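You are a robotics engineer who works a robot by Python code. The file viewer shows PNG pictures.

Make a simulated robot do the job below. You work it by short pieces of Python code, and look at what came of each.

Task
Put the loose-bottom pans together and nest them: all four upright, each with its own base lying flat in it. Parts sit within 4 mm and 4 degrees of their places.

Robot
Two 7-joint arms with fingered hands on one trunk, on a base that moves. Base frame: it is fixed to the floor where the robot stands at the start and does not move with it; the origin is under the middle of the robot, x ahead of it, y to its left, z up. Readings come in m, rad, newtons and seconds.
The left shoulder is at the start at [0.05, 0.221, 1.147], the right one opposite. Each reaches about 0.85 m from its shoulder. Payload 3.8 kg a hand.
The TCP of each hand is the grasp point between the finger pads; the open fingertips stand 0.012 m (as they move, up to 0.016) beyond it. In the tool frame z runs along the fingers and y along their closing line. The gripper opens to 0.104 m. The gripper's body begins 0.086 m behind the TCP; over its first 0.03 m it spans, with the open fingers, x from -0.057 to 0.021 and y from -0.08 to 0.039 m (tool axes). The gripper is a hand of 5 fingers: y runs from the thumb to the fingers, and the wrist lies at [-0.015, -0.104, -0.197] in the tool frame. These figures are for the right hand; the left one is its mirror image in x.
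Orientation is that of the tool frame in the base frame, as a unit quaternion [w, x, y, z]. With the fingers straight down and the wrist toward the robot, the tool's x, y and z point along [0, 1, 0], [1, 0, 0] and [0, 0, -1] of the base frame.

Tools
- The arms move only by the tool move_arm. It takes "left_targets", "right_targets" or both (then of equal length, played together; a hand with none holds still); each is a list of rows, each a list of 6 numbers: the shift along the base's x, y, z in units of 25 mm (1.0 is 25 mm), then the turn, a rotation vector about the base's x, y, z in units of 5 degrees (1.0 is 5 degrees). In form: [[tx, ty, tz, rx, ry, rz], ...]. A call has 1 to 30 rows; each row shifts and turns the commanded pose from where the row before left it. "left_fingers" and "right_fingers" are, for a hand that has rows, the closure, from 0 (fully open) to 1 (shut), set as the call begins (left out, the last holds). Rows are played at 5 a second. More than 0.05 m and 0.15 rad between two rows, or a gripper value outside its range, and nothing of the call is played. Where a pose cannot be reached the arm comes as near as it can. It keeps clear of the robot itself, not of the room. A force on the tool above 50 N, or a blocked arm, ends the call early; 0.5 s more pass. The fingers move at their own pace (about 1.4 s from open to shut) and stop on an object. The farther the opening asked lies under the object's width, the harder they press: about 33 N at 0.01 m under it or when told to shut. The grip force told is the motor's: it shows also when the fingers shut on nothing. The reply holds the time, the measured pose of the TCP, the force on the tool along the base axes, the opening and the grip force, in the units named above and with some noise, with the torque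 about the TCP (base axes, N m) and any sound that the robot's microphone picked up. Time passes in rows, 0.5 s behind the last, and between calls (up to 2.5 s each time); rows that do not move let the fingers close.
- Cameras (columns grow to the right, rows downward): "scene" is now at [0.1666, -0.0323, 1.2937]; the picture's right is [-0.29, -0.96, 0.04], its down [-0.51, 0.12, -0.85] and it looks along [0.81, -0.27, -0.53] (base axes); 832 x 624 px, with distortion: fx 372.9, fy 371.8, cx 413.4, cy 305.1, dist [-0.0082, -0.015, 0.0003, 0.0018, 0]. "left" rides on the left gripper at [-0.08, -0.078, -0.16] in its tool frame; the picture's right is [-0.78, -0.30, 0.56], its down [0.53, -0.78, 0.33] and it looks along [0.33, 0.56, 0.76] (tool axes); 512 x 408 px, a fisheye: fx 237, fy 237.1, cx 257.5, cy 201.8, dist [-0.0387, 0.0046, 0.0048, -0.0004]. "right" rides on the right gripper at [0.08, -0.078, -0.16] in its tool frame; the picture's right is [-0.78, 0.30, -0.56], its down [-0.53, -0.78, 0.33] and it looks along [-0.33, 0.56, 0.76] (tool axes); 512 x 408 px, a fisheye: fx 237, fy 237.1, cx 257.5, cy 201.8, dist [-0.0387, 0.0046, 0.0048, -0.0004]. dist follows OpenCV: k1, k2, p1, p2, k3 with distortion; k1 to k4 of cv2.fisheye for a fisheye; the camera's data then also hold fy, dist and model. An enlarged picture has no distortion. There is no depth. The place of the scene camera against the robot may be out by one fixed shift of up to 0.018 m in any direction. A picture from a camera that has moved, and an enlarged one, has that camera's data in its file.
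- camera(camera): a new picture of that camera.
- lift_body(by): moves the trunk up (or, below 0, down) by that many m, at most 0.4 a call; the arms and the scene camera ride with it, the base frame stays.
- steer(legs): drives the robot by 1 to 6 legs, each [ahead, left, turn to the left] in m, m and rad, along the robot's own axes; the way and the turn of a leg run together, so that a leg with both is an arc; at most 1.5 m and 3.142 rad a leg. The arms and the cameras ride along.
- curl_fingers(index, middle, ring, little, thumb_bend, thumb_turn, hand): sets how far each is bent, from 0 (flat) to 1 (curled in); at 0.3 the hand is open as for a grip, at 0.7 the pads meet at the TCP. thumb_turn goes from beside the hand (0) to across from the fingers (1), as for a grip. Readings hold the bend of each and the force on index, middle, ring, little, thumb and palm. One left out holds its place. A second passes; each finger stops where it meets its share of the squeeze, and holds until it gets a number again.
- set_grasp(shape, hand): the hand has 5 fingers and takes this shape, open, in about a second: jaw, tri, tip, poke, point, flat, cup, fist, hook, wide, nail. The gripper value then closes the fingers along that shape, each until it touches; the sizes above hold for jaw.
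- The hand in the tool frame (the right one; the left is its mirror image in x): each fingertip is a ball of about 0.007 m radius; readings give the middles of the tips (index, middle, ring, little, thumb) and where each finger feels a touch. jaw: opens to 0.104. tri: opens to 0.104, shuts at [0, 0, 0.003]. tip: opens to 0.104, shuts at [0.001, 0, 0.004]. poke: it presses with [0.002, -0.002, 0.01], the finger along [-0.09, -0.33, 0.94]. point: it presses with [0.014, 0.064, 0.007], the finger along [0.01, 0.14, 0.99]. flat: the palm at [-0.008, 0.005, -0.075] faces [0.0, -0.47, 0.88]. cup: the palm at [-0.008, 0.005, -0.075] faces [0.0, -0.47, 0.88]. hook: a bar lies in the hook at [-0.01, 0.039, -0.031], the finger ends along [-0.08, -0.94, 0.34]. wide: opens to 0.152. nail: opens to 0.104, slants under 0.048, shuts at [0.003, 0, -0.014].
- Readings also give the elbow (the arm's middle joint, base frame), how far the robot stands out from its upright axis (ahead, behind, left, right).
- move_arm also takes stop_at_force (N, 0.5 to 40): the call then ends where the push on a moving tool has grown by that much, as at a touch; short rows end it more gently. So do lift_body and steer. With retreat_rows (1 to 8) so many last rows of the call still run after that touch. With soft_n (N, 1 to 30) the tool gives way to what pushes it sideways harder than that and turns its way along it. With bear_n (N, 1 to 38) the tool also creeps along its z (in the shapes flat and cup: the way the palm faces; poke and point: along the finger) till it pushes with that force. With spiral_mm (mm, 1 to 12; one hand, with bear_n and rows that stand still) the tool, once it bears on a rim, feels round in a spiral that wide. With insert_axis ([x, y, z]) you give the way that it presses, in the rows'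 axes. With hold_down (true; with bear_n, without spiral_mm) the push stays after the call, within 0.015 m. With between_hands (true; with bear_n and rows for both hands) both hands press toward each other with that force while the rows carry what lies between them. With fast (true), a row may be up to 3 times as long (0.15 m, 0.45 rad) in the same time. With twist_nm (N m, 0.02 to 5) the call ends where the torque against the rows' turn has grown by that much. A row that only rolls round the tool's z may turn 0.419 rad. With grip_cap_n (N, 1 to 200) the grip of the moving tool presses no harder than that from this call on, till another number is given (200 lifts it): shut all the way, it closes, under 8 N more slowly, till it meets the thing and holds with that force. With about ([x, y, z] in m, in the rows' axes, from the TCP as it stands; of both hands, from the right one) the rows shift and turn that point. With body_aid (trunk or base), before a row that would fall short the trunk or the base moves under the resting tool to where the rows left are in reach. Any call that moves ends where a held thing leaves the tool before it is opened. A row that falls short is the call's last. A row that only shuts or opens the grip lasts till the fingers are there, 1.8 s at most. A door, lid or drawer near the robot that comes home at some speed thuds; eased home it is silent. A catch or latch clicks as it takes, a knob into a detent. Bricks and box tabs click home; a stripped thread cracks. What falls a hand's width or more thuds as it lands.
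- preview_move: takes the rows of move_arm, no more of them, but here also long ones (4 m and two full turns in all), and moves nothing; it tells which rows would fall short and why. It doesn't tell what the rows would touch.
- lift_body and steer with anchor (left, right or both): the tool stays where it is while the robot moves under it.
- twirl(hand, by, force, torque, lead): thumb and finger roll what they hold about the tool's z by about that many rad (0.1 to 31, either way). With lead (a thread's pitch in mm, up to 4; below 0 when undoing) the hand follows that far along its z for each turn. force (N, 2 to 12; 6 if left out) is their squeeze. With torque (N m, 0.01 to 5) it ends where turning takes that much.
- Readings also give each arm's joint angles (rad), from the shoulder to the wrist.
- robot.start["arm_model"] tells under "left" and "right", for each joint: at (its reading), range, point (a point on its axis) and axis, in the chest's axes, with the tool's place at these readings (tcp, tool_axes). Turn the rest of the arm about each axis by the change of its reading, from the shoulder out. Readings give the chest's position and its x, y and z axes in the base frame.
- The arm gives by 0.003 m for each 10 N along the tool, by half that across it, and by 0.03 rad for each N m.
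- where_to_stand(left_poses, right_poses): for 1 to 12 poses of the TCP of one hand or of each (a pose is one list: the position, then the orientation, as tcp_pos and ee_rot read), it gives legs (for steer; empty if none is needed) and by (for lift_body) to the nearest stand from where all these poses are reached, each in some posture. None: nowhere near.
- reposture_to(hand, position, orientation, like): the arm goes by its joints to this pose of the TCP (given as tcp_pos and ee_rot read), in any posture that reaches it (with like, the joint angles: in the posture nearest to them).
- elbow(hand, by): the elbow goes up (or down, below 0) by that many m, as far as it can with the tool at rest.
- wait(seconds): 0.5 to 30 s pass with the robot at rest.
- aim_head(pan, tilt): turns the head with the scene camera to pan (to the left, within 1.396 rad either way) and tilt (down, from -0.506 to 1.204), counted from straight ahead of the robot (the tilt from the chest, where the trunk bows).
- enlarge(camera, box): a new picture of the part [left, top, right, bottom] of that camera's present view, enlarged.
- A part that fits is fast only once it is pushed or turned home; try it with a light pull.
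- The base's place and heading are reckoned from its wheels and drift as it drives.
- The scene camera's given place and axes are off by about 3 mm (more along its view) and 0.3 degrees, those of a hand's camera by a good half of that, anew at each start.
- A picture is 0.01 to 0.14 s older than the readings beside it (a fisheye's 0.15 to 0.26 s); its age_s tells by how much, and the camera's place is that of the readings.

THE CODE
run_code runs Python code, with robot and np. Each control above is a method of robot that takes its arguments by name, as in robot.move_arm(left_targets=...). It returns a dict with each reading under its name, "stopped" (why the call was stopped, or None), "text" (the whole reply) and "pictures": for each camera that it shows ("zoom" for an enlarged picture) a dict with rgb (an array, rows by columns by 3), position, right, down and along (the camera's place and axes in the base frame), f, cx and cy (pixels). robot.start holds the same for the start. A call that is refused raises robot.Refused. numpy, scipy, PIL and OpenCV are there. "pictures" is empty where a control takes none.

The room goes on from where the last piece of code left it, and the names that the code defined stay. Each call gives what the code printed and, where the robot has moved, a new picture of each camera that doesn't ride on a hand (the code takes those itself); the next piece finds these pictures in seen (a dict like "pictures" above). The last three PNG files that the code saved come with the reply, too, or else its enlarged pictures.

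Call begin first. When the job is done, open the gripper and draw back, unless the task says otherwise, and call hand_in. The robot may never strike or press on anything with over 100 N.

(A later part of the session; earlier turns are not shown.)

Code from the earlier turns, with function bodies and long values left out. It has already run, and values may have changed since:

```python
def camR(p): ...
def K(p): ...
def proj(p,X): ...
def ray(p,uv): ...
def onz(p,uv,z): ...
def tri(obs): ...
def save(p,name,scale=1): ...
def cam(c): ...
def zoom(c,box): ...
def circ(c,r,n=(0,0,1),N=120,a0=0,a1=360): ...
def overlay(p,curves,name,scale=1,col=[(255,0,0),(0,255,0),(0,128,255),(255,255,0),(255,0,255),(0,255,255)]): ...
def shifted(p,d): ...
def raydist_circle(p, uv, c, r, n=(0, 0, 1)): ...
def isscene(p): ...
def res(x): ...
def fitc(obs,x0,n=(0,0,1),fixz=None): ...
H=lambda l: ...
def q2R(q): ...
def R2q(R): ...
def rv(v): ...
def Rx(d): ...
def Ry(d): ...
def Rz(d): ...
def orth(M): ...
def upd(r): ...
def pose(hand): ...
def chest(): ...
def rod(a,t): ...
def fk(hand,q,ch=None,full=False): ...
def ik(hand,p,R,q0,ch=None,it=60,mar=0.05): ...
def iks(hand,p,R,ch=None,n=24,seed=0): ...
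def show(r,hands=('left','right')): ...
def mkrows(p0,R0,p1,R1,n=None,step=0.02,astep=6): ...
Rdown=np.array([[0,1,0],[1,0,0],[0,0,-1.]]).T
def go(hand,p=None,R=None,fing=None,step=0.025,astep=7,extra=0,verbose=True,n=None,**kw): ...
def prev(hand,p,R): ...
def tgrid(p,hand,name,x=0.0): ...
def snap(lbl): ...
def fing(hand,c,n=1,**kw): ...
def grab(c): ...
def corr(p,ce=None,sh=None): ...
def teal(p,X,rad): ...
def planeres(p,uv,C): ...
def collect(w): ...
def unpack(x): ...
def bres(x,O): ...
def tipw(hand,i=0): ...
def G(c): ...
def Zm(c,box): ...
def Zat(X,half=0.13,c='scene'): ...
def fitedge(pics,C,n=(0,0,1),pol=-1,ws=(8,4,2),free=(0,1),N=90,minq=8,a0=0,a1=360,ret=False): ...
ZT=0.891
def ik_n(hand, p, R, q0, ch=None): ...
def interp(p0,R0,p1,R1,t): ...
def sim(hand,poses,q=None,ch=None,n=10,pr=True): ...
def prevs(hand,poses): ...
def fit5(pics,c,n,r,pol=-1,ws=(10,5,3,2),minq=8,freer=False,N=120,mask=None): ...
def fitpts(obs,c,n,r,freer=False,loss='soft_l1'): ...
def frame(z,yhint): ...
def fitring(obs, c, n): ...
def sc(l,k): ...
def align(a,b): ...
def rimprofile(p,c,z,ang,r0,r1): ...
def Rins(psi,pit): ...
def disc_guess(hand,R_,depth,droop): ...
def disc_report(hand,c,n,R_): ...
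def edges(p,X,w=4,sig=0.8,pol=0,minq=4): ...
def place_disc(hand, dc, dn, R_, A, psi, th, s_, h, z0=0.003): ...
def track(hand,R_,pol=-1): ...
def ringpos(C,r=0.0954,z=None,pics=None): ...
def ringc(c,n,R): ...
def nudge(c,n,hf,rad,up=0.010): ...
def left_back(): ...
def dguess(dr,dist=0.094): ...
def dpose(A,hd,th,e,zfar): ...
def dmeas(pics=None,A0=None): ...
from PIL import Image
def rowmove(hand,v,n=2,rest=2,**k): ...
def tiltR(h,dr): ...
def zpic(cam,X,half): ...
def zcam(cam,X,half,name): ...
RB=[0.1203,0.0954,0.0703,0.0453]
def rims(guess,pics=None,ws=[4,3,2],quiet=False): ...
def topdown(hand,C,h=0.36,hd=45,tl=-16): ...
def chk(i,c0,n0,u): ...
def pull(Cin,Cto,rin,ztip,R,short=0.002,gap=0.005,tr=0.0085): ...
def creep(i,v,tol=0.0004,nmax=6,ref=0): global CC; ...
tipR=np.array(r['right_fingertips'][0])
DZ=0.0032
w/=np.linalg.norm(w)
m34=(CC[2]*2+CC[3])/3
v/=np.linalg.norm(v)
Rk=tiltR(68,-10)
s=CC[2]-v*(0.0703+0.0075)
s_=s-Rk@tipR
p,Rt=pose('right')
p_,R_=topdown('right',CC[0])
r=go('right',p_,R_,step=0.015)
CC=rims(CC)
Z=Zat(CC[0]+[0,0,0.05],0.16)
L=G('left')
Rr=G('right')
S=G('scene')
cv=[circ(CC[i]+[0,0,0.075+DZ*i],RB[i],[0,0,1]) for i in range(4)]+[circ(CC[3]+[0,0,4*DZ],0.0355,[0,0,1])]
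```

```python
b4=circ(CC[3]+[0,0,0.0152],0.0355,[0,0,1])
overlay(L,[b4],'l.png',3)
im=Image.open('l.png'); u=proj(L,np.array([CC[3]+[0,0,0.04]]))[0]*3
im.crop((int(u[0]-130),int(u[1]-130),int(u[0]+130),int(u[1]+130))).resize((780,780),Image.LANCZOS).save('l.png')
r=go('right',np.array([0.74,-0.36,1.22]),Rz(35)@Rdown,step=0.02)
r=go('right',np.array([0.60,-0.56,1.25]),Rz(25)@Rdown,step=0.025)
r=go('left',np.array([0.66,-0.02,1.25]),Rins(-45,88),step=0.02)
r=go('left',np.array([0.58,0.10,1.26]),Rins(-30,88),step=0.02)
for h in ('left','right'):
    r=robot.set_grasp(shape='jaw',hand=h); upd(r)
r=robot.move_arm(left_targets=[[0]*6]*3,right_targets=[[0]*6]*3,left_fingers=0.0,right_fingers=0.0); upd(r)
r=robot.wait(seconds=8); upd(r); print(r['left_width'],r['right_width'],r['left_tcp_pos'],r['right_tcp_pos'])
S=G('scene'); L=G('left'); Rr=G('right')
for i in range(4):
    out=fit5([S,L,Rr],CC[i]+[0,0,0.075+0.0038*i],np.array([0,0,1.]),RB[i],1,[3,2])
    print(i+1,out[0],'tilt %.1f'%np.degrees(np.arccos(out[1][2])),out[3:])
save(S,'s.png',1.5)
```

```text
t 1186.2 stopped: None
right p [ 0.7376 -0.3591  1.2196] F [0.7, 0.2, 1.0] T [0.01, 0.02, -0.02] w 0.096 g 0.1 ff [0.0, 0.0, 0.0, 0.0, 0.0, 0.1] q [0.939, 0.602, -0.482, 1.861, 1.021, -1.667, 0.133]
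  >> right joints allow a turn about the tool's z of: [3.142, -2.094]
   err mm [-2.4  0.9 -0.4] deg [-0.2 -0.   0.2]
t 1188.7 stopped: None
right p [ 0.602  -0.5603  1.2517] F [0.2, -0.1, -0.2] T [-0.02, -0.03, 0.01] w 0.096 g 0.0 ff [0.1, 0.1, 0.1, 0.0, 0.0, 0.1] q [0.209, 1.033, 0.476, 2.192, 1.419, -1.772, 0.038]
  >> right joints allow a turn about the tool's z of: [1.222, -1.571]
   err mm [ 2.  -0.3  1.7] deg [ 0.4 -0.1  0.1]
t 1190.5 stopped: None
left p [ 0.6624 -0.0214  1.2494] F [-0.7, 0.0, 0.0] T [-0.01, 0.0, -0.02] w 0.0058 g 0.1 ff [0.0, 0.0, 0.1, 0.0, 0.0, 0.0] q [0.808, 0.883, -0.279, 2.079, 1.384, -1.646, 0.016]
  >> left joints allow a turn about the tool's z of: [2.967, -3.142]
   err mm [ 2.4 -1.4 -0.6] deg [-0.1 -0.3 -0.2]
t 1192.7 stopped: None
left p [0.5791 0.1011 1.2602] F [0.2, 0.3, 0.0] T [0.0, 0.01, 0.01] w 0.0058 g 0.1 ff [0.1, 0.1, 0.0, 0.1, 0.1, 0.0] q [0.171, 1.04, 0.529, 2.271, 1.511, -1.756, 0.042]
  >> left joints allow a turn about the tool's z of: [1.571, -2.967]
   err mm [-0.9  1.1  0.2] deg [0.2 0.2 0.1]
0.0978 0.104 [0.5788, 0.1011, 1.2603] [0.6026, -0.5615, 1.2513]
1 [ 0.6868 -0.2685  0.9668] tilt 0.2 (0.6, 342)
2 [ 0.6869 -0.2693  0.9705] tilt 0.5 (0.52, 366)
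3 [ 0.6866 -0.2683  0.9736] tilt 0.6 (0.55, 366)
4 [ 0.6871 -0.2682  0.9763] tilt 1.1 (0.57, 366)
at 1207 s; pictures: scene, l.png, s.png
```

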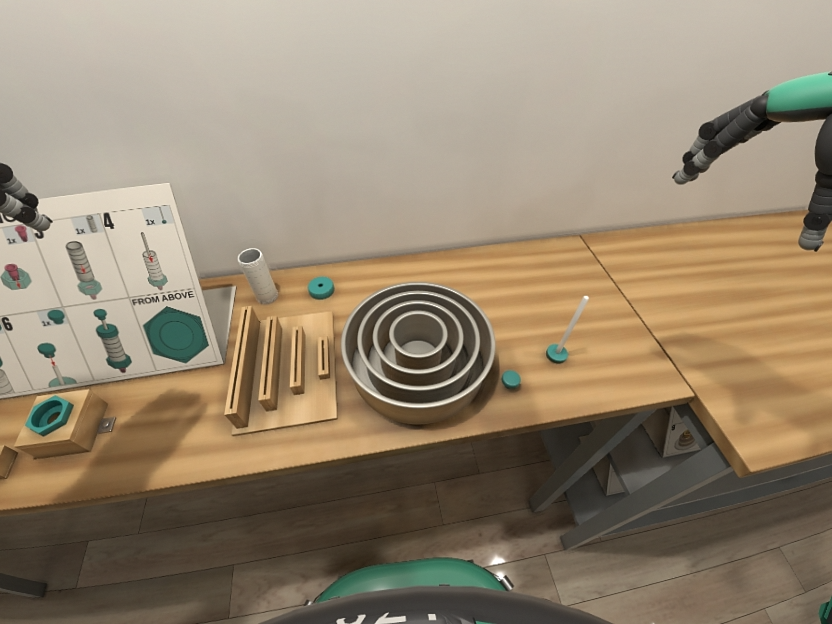

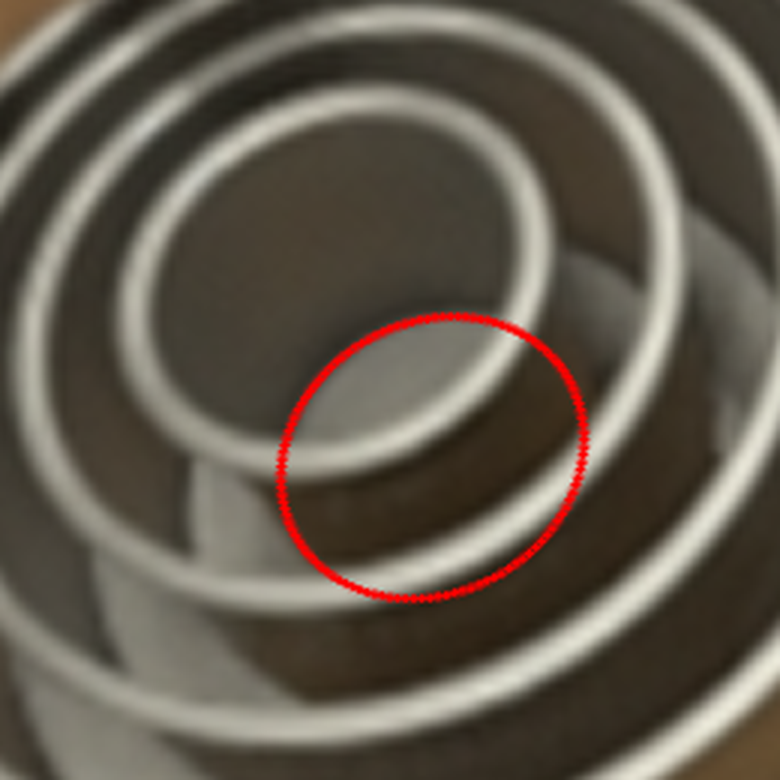

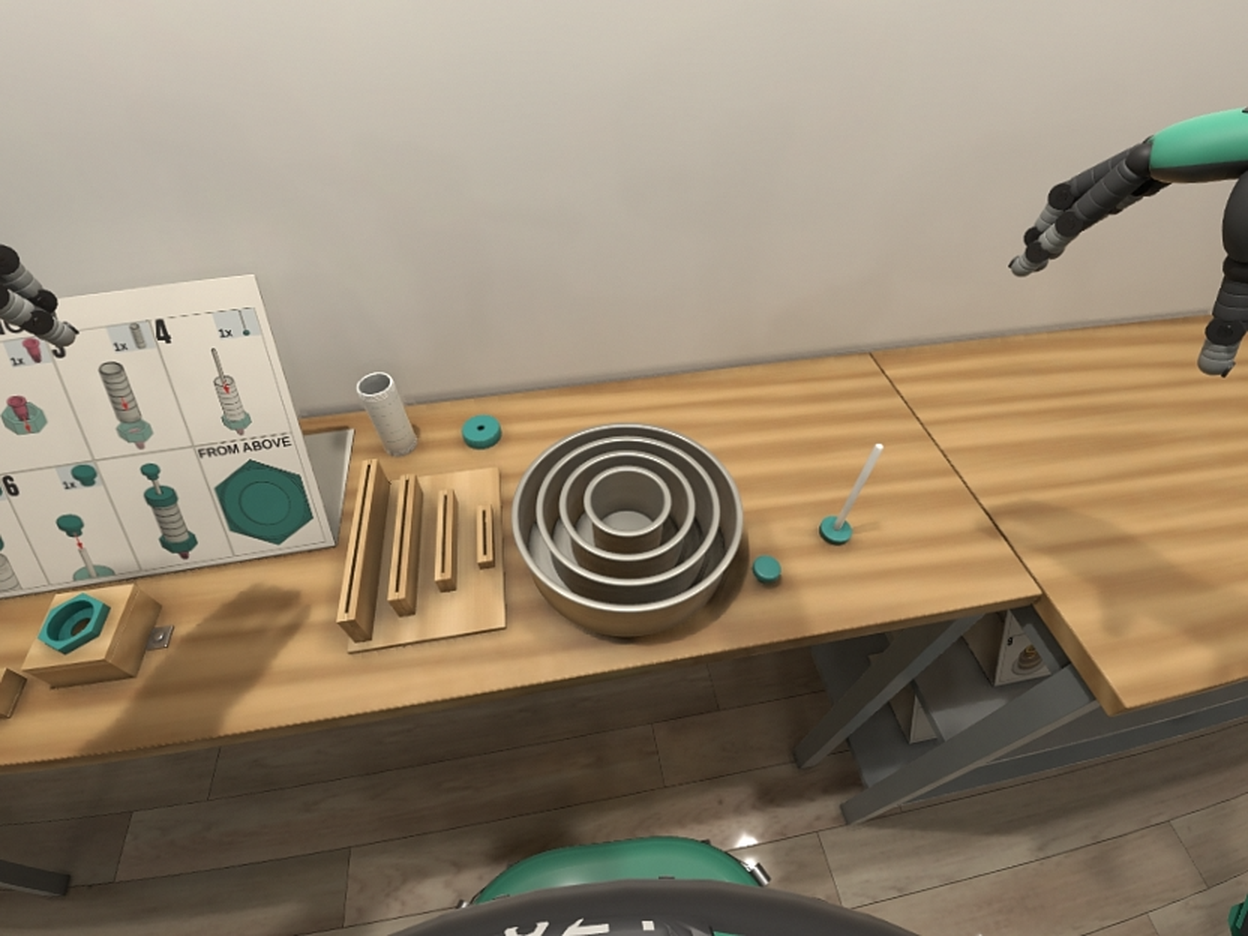

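Request:
hand_in()

```text
Handed in.
```

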